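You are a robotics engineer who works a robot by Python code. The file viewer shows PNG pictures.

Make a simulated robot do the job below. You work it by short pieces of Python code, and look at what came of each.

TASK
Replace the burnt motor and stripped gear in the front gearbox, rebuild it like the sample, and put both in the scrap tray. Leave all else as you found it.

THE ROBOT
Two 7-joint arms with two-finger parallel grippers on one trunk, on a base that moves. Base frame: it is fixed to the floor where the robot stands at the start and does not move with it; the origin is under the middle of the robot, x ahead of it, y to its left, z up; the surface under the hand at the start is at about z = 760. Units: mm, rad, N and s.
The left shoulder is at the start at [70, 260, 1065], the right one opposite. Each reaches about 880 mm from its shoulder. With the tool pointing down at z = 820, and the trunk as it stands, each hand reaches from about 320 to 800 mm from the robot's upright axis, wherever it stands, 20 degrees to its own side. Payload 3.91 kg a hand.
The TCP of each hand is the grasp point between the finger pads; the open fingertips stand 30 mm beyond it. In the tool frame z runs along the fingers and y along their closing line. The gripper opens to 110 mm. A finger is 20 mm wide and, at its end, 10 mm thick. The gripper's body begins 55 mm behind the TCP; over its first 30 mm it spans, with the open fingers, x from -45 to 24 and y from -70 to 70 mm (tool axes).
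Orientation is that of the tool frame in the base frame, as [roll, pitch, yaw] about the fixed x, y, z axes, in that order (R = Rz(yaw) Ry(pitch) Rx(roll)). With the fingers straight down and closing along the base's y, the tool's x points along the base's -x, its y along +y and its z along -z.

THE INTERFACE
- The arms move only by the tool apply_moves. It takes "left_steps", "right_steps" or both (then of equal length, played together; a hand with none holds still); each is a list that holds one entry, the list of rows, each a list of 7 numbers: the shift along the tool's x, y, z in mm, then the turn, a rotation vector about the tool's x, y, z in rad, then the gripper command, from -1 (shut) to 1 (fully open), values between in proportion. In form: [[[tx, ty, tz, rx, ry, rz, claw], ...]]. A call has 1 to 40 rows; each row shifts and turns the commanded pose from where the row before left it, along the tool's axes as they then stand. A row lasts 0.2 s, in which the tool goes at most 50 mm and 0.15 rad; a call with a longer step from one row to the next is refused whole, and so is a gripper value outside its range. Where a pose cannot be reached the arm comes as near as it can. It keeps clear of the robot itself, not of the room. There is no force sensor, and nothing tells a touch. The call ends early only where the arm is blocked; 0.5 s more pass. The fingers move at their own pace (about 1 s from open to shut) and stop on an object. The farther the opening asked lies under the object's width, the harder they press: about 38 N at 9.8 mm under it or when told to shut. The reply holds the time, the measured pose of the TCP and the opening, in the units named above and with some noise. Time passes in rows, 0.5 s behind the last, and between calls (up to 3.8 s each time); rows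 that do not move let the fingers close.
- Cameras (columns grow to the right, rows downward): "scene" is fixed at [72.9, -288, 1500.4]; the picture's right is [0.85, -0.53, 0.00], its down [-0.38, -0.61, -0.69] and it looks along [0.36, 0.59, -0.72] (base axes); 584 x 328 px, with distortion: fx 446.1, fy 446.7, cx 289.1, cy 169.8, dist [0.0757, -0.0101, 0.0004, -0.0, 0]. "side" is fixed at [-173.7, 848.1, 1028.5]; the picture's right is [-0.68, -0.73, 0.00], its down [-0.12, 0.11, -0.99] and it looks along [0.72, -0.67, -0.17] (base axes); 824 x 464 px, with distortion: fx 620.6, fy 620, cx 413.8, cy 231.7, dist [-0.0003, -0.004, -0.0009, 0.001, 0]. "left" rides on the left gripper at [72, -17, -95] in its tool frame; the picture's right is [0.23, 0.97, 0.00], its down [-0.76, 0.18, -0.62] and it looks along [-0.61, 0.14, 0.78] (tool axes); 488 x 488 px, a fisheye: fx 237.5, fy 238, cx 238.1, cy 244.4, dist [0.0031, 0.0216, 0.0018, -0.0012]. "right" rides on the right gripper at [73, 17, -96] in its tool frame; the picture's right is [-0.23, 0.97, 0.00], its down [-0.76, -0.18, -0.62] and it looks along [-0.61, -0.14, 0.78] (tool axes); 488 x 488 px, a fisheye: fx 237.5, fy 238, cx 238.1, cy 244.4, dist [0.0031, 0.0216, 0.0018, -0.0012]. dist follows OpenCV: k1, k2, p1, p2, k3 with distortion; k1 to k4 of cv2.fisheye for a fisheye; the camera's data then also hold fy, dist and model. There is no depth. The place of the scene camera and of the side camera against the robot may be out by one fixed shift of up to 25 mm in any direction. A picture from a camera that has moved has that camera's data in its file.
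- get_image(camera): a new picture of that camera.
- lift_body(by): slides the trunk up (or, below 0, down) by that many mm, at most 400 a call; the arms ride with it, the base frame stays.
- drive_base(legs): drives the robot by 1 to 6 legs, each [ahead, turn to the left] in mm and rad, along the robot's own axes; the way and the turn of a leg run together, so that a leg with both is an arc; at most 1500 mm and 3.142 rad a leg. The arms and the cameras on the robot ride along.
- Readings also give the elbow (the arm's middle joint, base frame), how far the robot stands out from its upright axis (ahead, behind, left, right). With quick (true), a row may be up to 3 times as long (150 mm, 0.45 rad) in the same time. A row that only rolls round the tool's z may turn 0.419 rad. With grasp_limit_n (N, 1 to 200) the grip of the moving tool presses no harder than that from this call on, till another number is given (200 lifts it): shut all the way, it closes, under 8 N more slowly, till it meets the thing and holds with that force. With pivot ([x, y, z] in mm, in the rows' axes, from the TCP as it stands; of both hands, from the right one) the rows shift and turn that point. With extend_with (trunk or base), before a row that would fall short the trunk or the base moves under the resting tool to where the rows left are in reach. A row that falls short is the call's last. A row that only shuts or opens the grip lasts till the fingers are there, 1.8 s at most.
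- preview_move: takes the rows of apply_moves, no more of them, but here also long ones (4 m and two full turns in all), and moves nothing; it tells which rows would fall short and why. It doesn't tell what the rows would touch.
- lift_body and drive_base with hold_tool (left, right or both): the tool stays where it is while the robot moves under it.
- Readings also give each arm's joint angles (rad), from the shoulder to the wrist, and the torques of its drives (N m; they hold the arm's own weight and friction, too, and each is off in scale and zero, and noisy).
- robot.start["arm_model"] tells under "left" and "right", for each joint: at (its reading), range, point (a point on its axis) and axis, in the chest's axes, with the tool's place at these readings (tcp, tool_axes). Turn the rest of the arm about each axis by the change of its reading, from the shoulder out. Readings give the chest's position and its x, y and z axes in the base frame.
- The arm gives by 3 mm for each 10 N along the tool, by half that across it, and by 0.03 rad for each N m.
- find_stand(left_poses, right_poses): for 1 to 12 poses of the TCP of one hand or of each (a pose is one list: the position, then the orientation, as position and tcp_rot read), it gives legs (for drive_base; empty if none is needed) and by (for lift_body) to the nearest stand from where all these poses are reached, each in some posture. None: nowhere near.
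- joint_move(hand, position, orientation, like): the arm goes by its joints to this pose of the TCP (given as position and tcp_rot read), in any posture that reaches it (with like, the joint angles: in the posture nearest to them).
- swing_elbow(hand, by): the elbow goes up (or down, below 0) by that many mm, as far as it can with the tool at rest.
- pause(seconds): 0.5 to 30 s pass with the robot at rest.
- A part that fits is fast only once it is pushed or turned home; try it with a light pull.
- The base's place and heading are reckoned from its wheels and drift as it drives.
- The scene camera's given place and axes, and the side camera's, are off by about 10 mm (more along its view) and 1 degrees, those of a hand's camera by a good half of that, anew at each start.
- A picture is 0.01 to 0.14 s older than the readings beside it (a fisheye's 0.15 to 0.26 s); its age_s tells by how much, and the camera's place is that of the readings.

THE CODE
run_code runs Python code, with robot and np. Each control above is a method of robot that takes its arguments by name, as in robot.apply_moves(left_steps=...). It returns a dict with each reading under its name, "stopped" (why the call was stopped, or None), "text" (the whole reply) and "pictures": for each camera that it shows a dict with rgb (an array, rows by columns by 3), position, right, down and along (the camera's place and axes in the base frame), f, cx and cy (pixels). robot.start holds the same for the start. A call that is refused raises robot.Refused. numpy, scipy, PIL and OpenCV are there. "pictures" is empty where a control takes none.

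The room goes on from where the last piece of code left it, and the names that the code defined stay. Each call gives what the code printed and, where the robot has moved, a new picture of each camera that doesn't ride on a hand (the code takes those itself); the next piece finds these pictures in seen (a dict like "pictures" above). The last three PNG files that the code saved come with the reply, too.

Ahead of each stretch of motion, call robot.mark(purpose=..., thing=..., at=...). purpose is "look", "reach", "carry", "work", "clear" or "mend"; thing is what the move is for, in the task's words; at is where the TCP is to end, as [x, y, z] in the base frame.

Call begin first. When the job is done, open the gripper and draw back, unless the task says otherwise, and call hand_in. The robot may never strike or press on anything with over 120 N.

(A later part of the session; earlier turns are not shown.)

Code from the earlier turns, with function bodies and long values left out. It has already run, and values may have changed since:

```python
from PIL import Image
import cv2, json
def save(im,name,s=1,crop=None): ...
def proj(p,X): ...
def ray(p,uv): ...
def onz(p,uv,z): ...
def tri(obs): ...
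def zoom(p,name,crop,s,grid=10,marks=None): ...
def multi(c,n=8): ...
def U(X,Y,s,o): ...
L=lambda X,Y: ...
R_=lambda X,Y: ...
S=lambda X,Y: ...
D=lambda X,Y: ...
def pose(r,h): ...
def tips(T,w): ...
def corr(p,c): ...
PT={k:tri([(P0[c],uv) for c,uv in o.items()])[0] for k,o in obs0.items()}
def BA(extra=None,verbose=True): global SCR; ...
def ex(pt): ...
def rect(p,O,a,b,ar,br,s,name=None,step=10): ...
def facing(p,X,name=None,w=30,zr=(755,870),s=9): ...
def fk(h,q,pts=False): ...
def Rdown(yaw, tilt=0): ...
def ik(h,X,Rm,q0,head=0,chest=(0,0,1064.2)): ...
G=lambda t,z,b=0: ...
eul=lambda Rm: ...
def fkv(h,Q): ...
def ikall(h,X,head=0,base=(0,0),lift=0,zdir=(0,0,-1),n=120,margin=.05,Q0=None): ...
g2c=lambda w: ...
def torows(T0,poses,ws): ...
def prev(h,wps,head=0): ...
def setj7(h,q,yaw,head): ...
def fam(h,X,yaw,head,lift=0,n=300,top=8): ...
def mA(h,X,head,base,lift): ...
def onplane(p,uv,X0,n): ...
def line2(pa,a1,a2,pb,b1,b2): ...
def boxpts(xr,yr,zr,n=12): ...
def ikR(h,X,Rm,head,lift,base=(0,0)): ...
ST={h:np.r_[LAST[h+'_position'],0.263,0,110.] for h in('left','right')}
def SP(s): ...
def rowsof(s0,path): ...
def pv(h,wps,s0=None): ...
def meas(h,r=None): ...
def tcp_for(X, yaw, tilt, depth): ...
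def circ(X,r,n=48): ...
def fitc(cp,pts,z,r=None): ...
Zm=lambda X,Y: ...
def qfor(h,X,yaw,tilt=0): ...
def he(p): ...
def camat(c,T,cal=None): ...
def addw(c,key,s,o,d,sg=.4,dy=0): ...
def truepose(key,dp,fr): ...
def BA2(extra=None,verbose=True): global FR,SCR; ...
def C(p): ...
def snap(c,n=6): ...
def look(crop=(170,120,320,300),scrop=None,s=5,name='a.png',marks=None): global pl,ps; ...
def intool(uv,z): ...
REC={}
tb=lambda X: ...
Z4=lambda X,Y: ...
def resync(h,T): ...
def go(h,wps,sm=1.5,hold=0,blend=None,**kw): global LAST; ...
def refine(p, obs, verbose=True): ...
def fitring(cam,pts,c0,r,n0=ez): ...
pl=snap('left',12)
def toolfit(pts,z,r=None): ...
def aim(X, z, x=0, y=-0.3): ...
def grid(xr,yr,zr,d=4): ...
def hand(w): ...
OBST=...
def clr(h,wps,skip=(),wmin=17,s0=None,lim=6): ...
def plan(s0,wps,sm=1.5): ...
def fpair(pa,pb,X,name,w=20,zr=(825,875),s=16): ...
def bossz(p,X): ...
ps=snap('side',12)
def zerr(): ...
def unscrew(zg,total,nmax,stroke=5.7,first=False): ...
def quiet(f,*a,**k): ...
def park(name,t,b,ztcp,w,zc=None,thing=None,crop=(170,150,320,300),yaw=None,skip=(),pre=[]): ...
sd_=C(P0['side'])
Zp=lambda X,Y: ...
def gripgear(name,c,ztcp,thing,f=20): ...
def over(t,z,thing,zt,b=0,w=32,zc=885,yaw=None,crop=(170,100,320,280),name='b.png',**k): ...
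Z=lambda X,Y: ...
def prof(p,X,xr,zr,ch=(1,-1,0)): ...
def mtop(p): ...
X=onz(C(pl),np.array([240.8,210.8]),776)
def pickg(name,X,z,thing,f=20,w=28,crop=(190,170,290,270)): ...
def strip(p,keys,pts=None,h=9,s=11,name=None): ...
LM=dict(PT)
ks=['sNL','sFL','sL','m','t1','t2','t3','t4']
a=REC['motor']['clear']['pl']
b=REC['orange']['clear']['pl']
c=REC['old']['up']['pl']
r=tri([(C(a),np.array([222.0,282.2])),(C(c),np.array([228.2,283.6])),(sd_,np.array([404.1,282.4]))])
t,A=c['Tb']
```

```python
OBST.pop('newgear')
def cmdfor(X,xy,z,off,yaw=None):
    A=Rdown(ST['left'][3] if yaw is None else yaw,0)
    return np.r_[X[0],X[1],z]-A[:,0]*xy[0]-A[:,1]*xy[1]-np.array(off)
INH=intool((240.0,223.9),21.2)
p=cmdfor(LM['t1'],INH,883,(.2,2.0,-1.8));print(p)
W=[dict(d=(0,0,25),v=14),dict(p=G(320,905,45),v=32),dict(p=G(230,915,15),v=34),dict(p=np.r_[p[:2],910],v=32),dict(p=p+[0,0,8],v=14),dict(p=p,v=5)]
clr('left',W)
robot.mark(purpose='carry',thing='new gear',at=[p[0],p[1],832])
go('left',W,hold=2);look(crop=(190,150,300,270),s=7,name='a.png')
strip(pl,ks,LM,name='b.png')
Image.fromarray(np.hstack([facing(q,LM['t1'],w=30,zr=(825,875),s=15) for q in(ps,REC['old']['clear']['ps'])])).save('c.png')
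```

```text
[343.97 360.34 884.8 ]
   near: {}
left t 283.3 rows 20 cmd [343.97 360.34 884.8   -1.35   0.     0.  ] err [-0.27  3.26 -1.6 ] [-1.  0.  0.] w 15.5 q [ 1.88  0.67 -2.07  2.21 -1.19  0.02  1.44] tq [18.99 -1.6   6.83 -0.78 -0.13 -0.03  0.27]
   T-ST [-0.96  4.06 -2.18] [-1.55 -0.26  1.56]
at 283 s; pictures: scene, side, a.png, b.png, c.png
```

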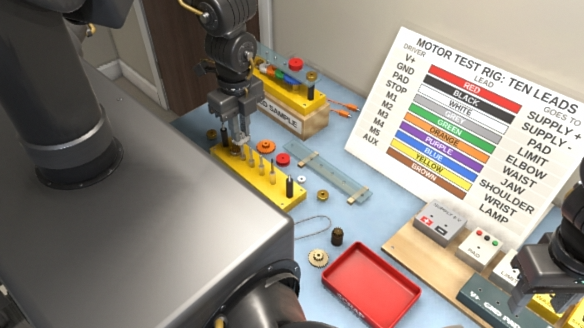

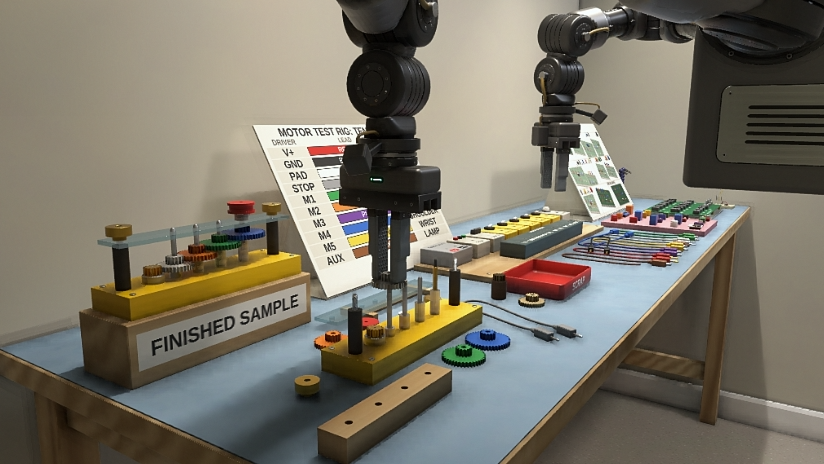

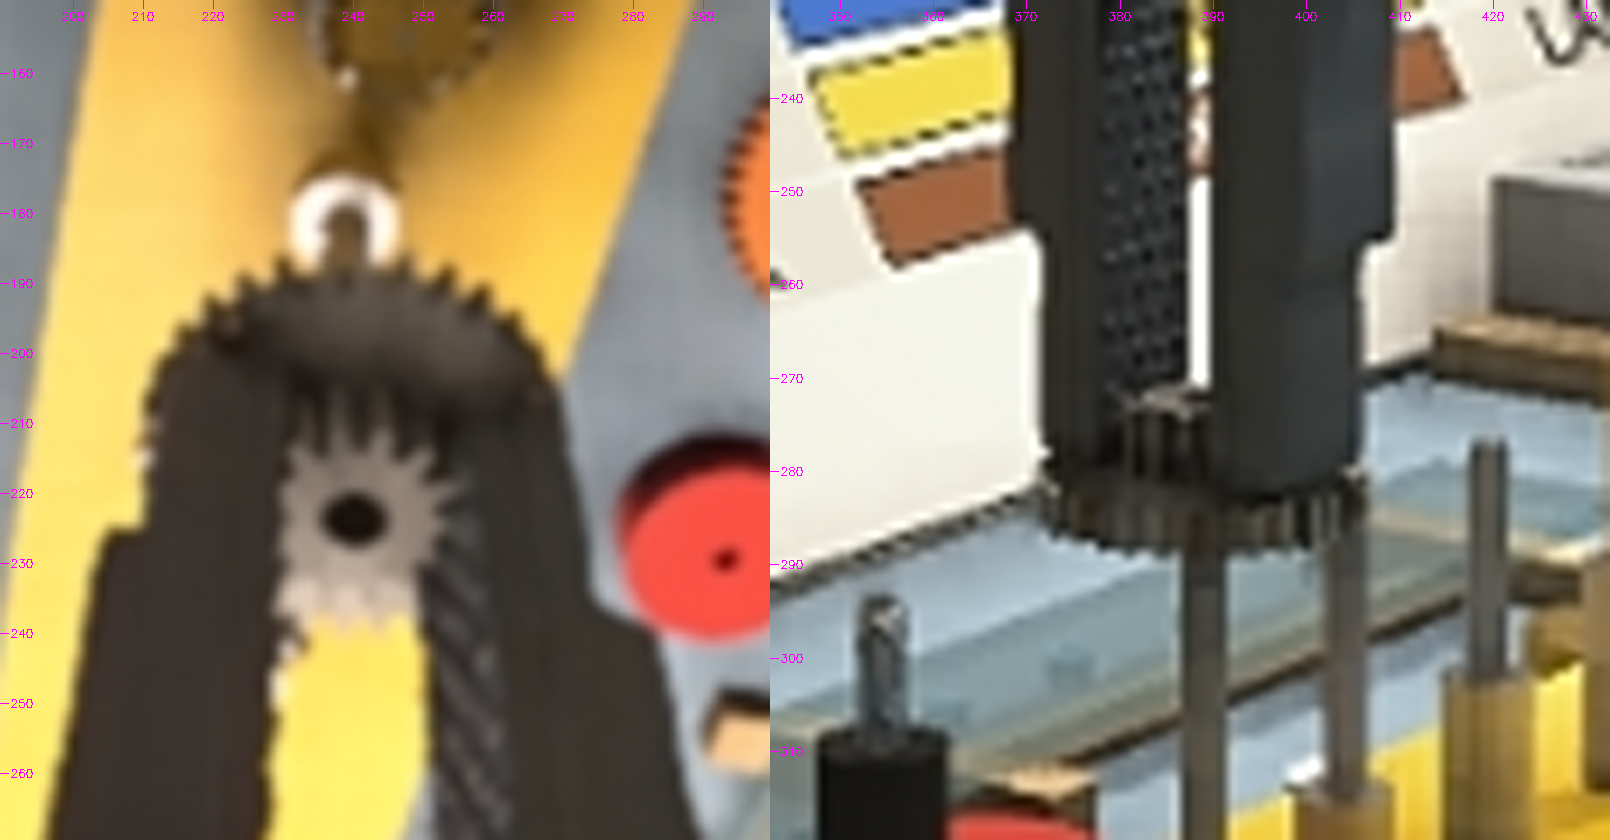

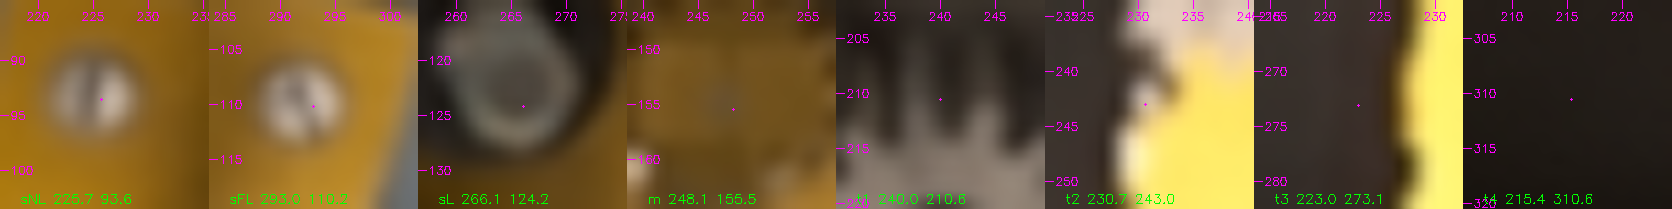

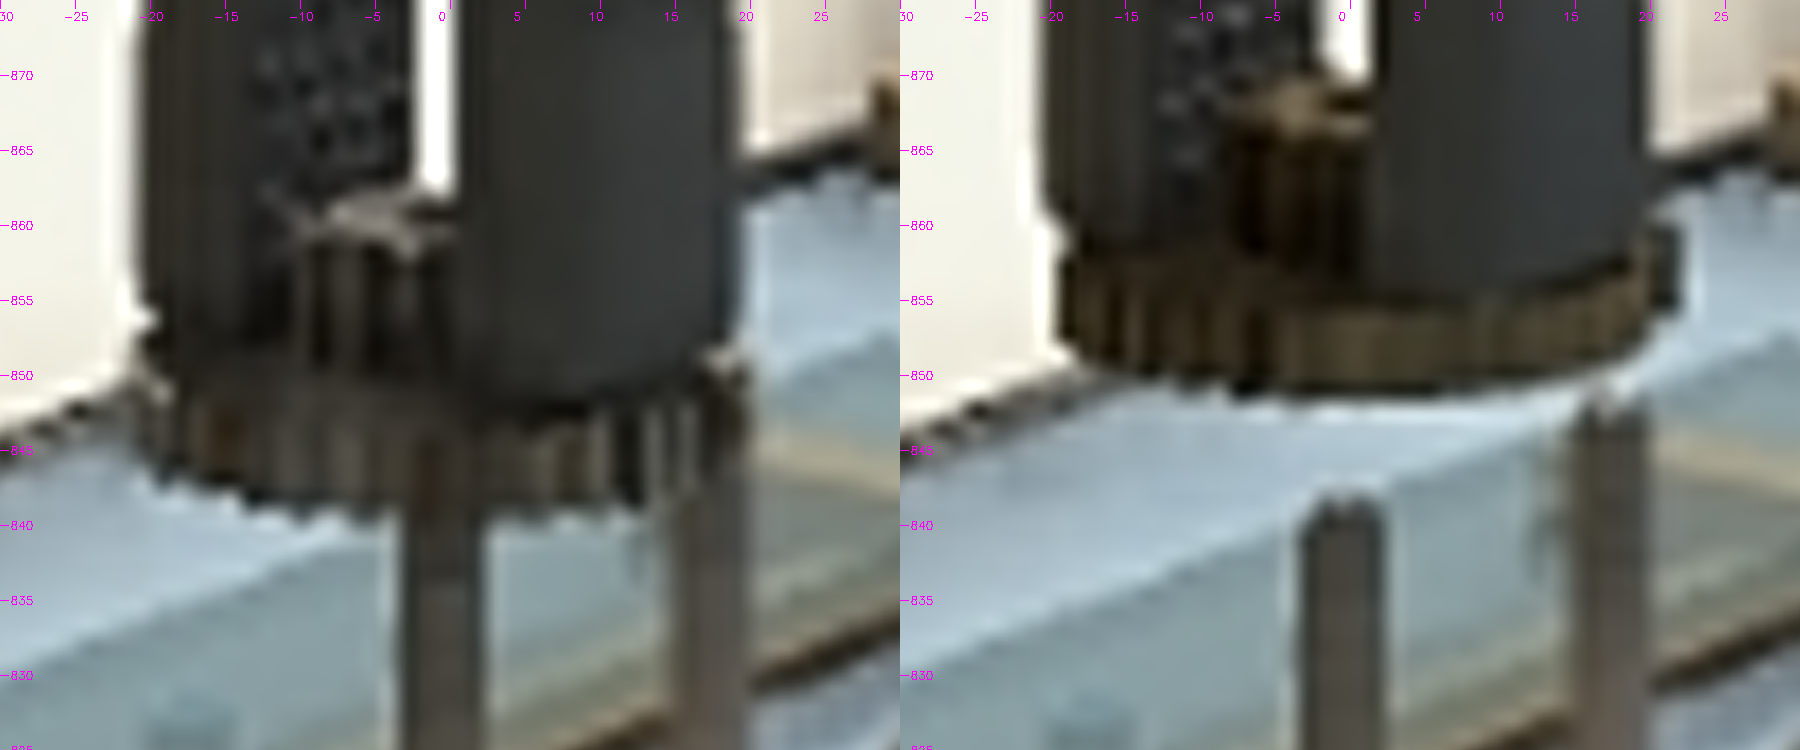

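```python
LM['sL'][2]=849.8
t,A=refine(pl,[(PT['sNL'],(224.9,93.4)),(PT['sFL'],(292.0,109.9)),(LM['sL'],(265.5,122.0)),(PT['m'],(247.3,154.6))])
INH=intool((240.2,223.8),21.2);B=t+A@np.r_[INH[:2],37.2];print(B,tb(B),LM['t1']-B)
```

```text
refine [ 0.77 -0.46  0.31  1.42  0.04 -0.02] res [ 0.13 -0.58  0.25 -0.53 -0.33  0.86  0.15 -0.02] true-ST [-0.18  3.6  -1.87]
[343.37 364.43 845.73] [ 62.72   0.27 845.73] [ 0.29 -1.72 -4.17]
at 283 s; pictures: none, as the robot has not moved
```

```python
robot.mark(purpose='work',thing='new gear',at=[344.2,359,832])
q=ST['left'][:3]+[.25,-1.35,0]
go('left',[dict(p=q+[0,0,-1.5],n=1.5),dict(p=q+[0,0,-11],v=2.5)],sm=1,hold=1)
look(crop=(190,150,300,270),s=7,name='a.png')
strip(pl,ks,LM,name='b.png')
```

```text
left t 285.0 rows 8 cmd [344.22 358.99 873.8   -1.35   0.     0.  ] err [-0.32  1.61  5.2 ] [ 4. -4.  0.] w 15.5 q [ 1.87  0.66 -2.07  2.2  -1.18  0.    1.45] tq [12.78 -1.6   3.41 -0.68 -0.06 -0.07  0.25]
   T-ST [-0.53  1.58  4.94] [ 3.89 -4.43  1.27]
at 285 s; pictures: scene, side, a.png, b.png
```

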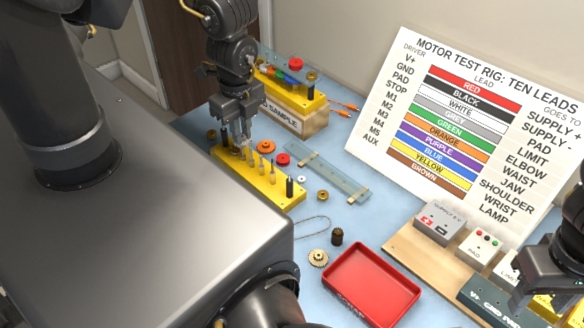

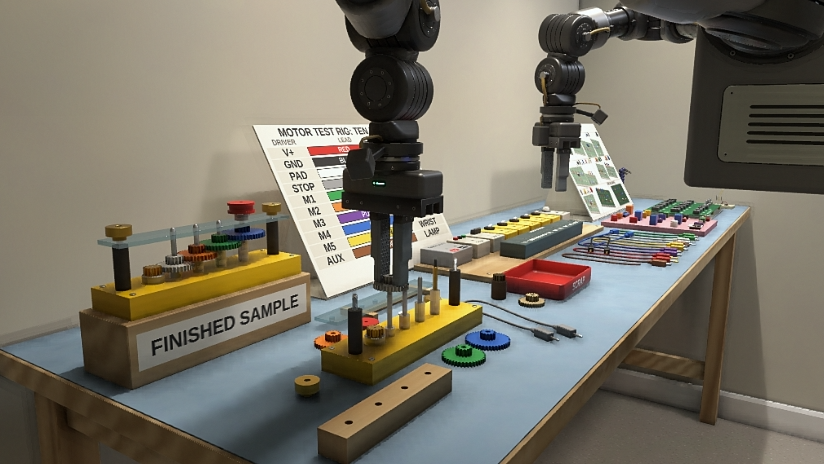

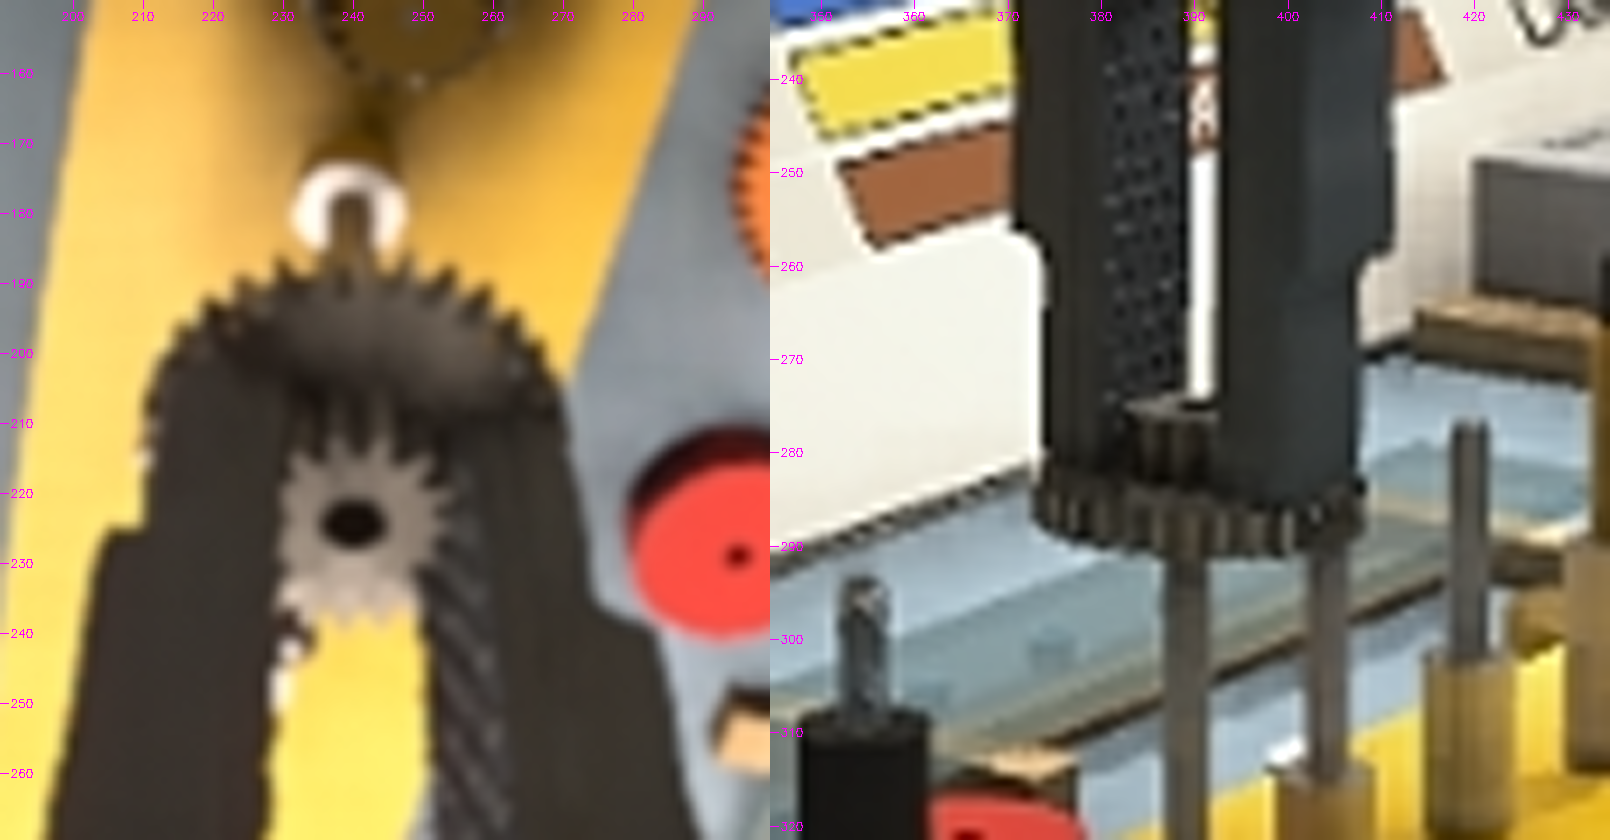

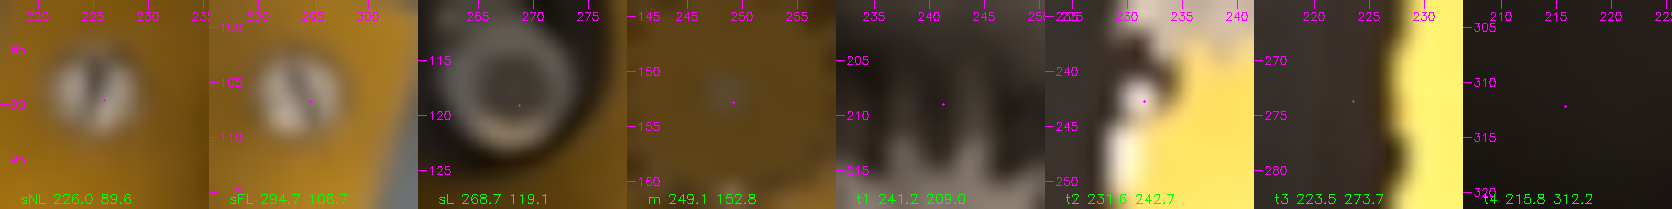

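```python
t,A=refine(pl,[(PT['sNL'],(225.2,88.8)),(PT['sFL'],(293.7,106.1)),(LM['sL'],(268.0,117.0)),(PT['m'],(248.4,152.1))])
INH=intool((240.1,224.2),20.8);B=t+A@np.r_[INH[:2],36.8];print(B,tb(B),LM['t1']-B)
look(crop=(190,150,300,270),s=7,name='a.png')
strip(pl,ks,LM,name='b.png')
Image.fromarray(np.hstack([facing(q,LM['t1'],w=30,zr=(825,875),s=15) for q in(ps,)])).save('c.png')
```

```text
refine [ 0.83 -0.53  0.09  0.96 -0.14 -0.  ] res [ 0.07 -0.1   0.35 -0.35 -0.26  0.59  0.03 -0.3 ] true-ST [0.3  1.05 5.02]
[344.22 360.66 842.02] [ 66.58   0.26 842.02] [-0.55  2.05 -0.47]
   T-ST [-0.53  1.58  4.94] [ 3.89 -4.43  1.27]
at 285 s; pictures: a.png, b.png, c.png
```

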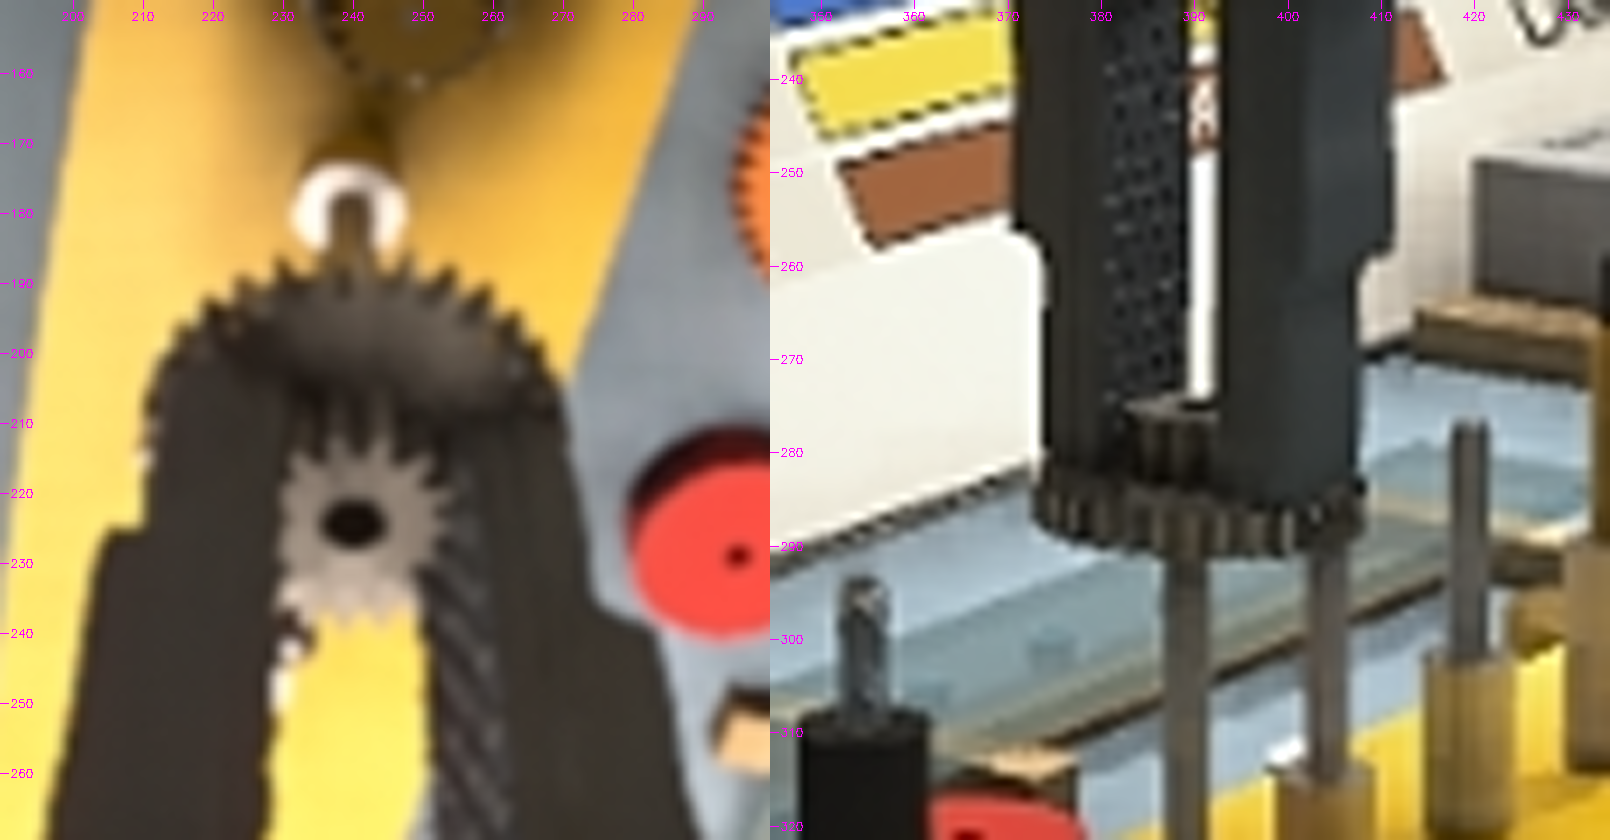

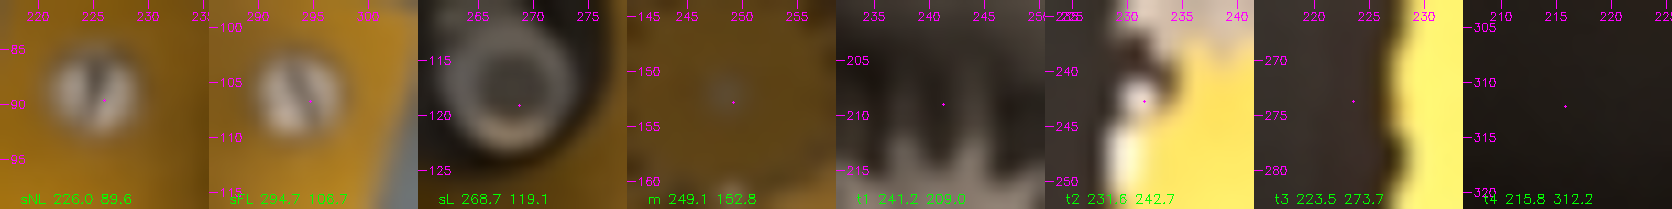

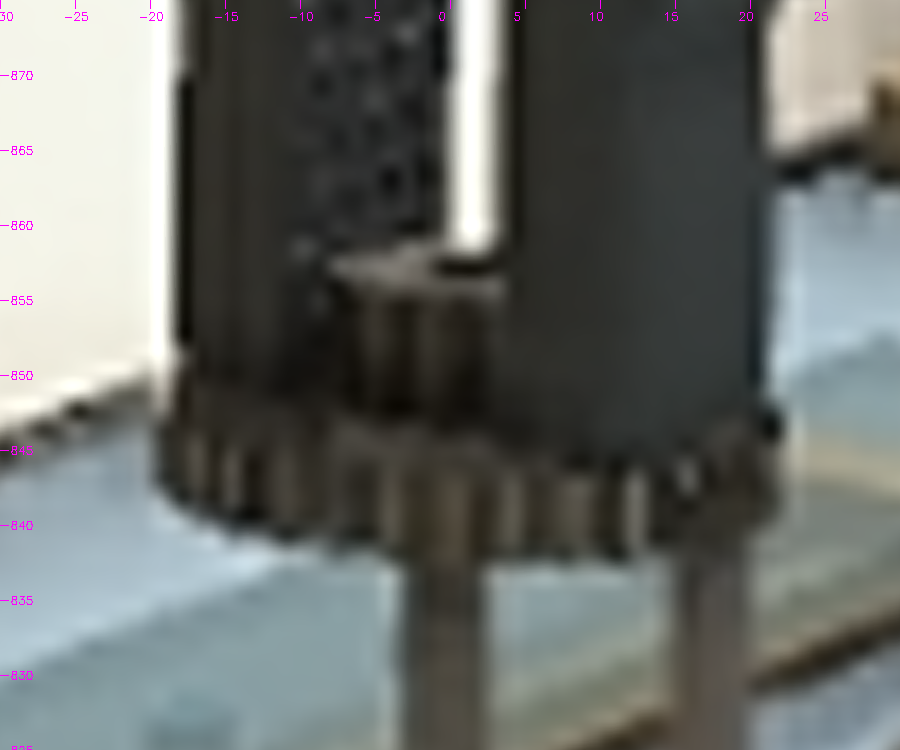

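```python
go('left',[dict(z=880,n=1.5),dict(p=[344.0,360.3,879.6],n=2),dict(p=[344.0,360.3,876],v=1.5)],sm=.8,hold=1)
look(crop=(190,150,300,270),s=7,name='a.png')
strip(pl,ks,LM,name='b.png')
Image.fromarray(np.hstack([facing(q,LM['t1'],w=30,zr=(825,875),s=15) for q in(ps,)])).save('c.png')
```

```text
left t 286.7 rows 8 cmd [344.   360.3  876.    -1.35   0.     0.  ] err [ 0.6  1.6 -0.4] [-1. -2. -1.] w 15.5 q [ 1.87  0.66 -2.09  2.2  -1.17  0.01  1.44] tq [18.22 -1.5   6.46 -1.09 -0.15 -0.06  0.16]
   T-ST [-0.08  1.52  0.08] [ 0.14 -1.49  0.17]
at 287 s; pictures: scene, side, a.png, b.png, c.png
```

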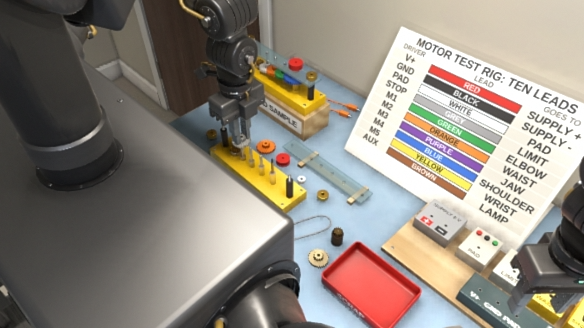

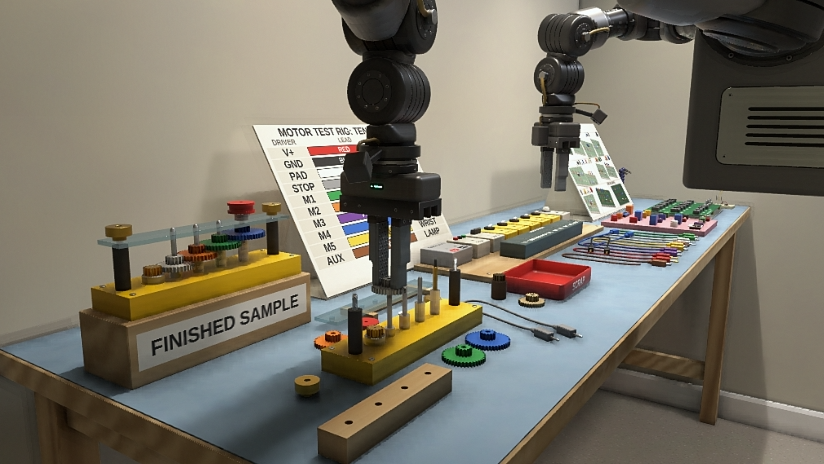

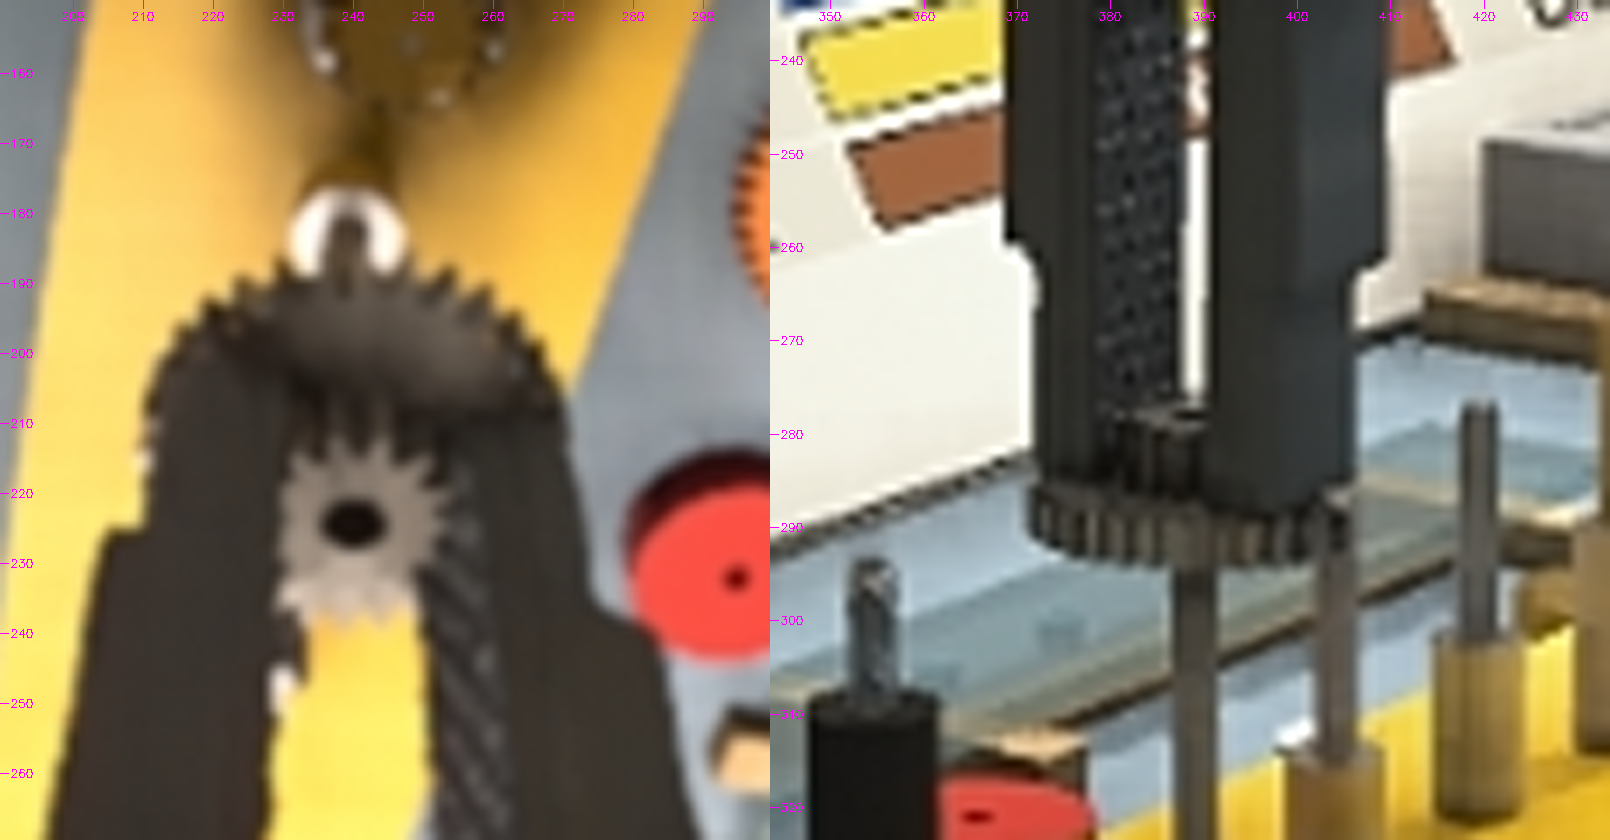

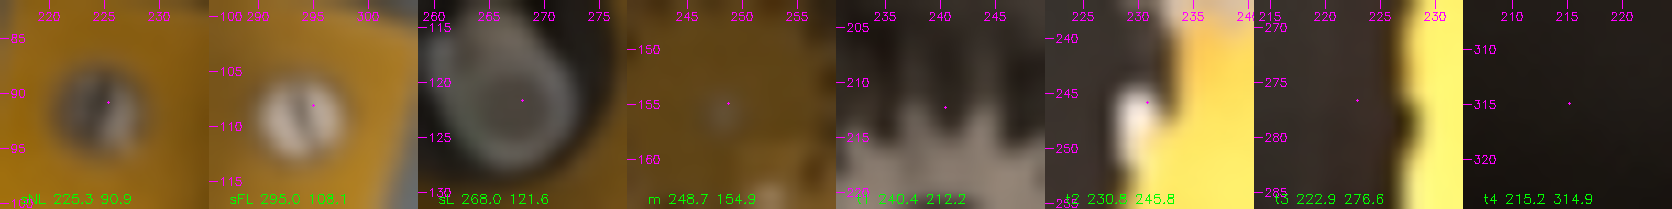

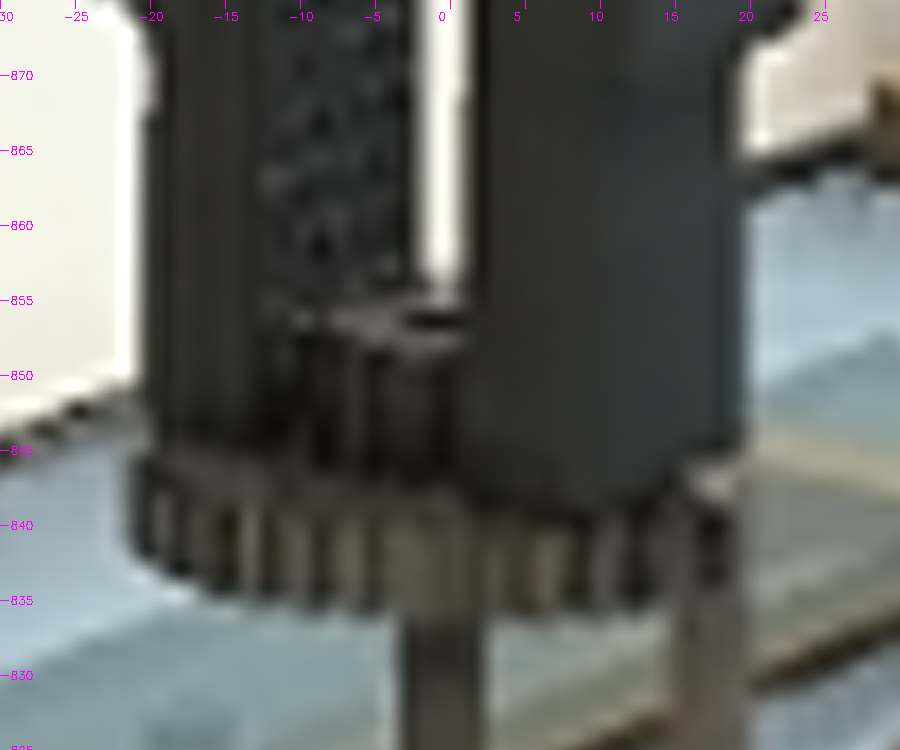

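```python
go('left',[dict(p=[343.9,360.4,868],v=4),dict(p=[343.8,360.5,844],v=8),dict(z=837.5,v=2.5)],sm=1,hold=1)
look(crop=(200,150,290,250),s=9,name='a.png',scrop=(360,295,420,355))
Image.fromarray(np.hstack([facing(q,LM['t1'],w=35,zr=(780,830),s=13) for q in(ps,REC['old']['ps'])])).save('c.png')
```

```text
left t 288.8 rows 10 cmd [343.8  360.5  837.5   -1.35   0.     0.  ] err [-1.1  2.6 -1.3] [-1. -2. -1.] w 15.5 q [ 1.78  0.65 -2.1   2.16 -1.14 -0.08  1.41] tq [18.66 -0.33  6.34 -0.34 -0.17 -0.09  0.22]
   T-ST [-1.31  1.9  -1.27] [-1.21 -0.42 -0.96]
at 289 s; pictures: scene, side, a.png, c.png
```

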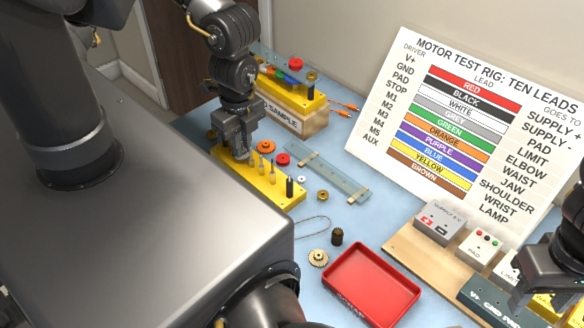

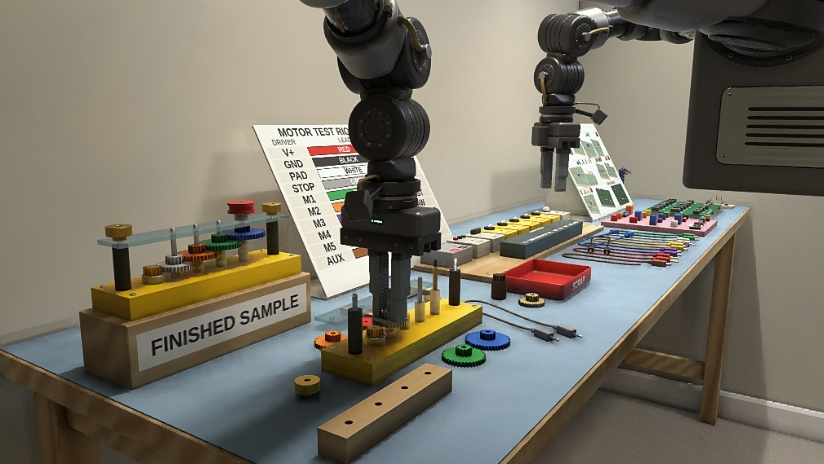

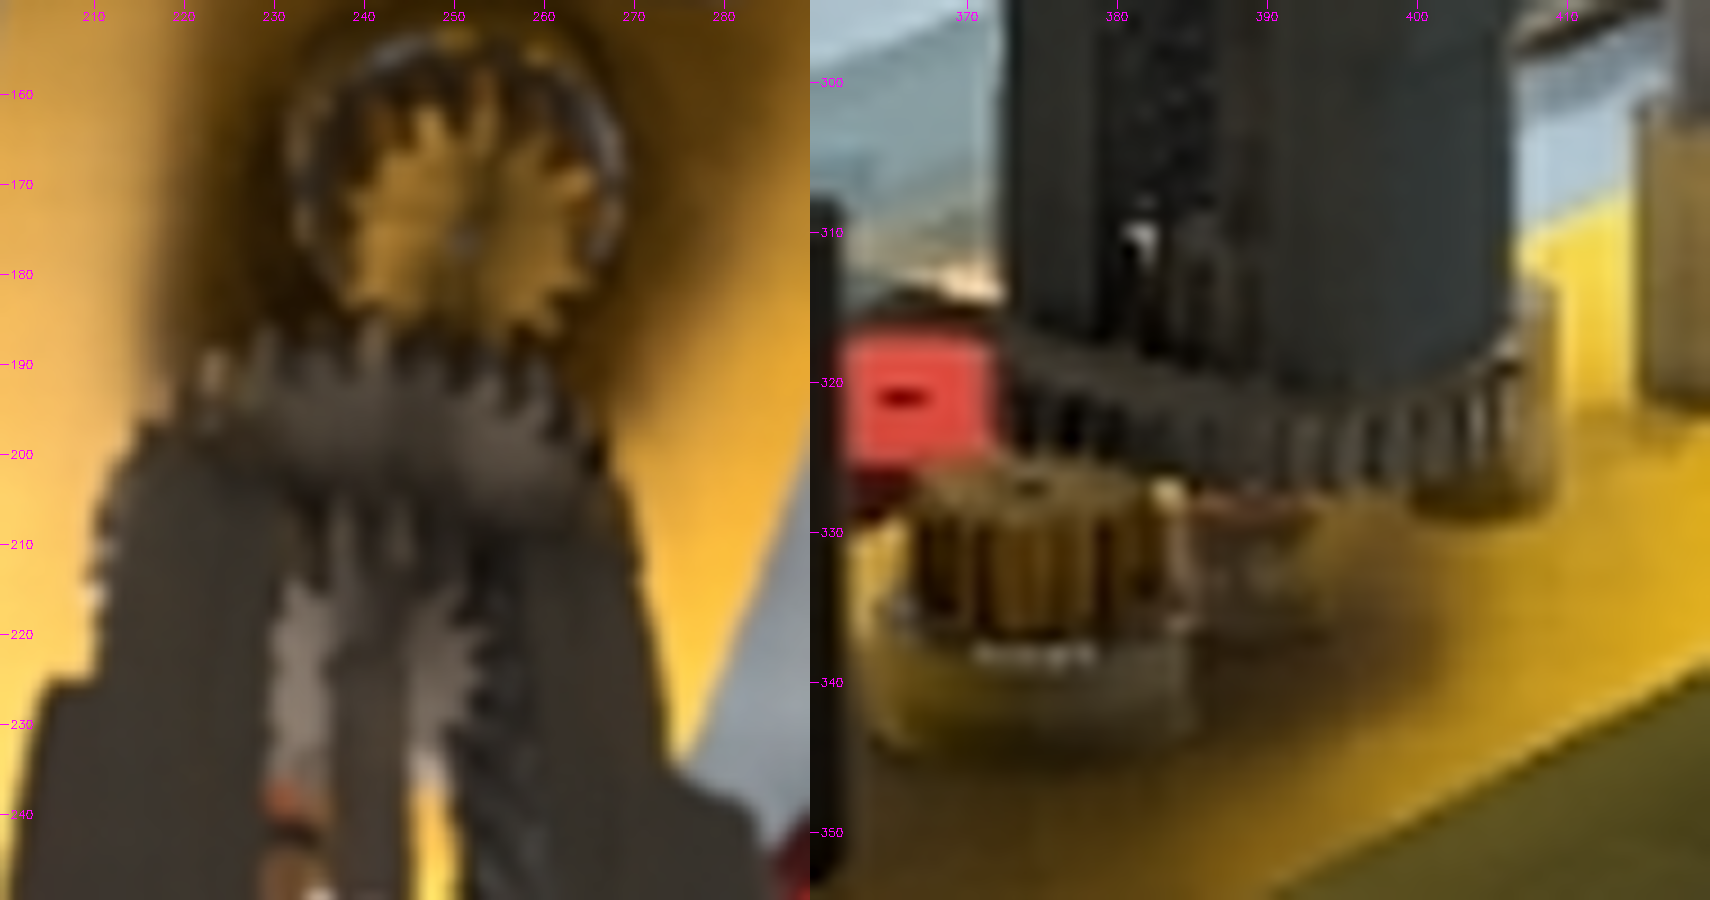

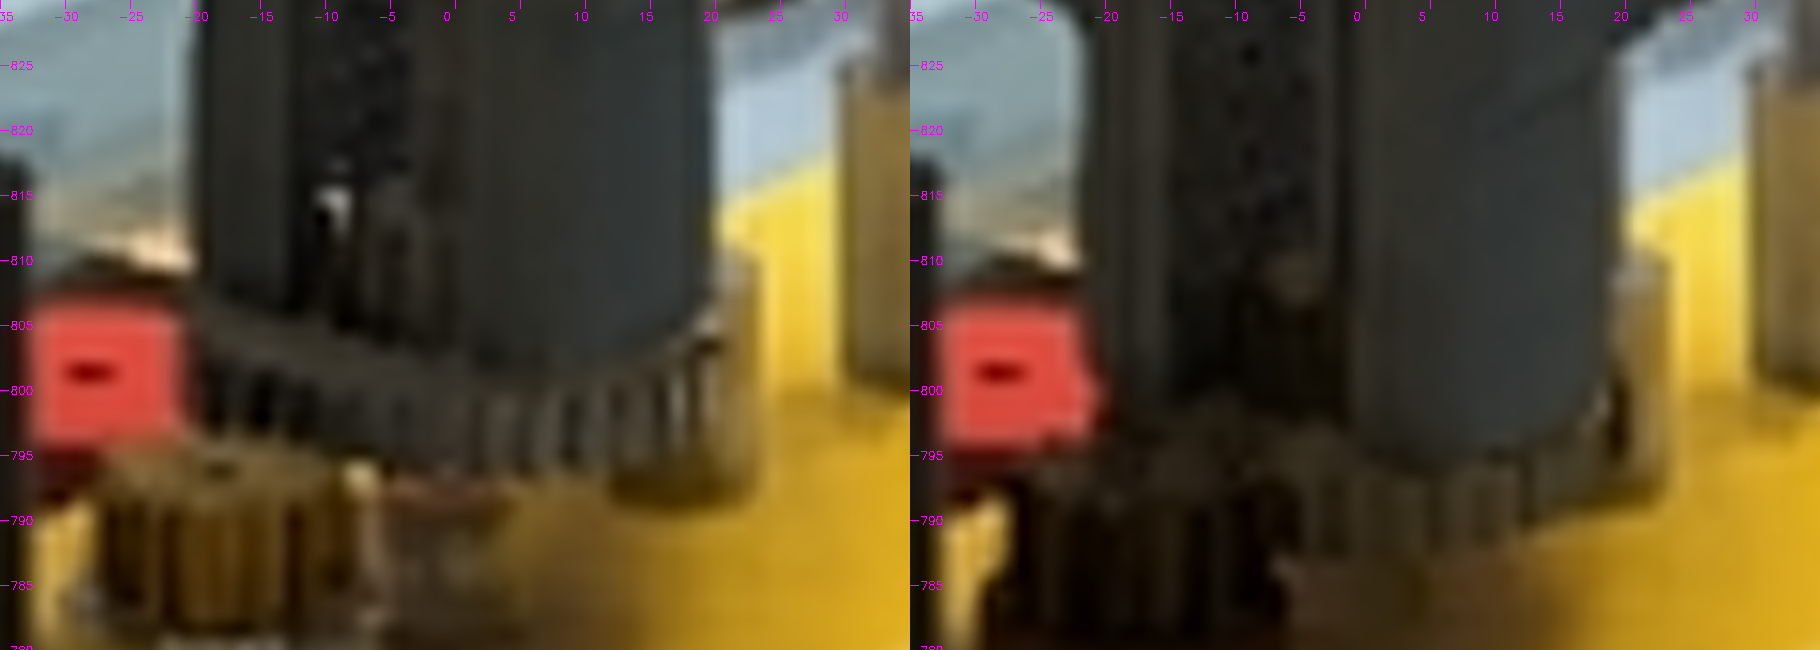

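```python
go('left',[dict(p=[343.9,360.5,829.8],v=2.8)],sm=1,hold=1)
look(crop=(200,150,290,250),s=9,name='a.png',scrop=(360,295,420,355));REC['white']['home']=dict(ST=ST['left'].copy(),pl=pl,ps=ps)
Image.fromarray(np.hstack([facing(q,LM['t1'],w=35,zr=(780,830),s=13) for q in(ps,REC['old']['ps'])])).save('c.png')
```

```text
left t 290.0 rows 5 cmd [343.9  360.5  829.8   -1.35   0.     0.  ] err [-0.2  1.4  0.8] [-2. -2. -1.] w 15.5 q [ 1.76  0.65 -2.11  2.15 -1.13 -0.09  1.4 ] tq [17.09  0.35  5.15 -0.51 -0.61 -0.3   0.21]
   T-ST [-0.52  1.74  1.87] [-2.23 -2.07  0.38]
at 290 s; pictures: scene, side, a.png, c.png
```

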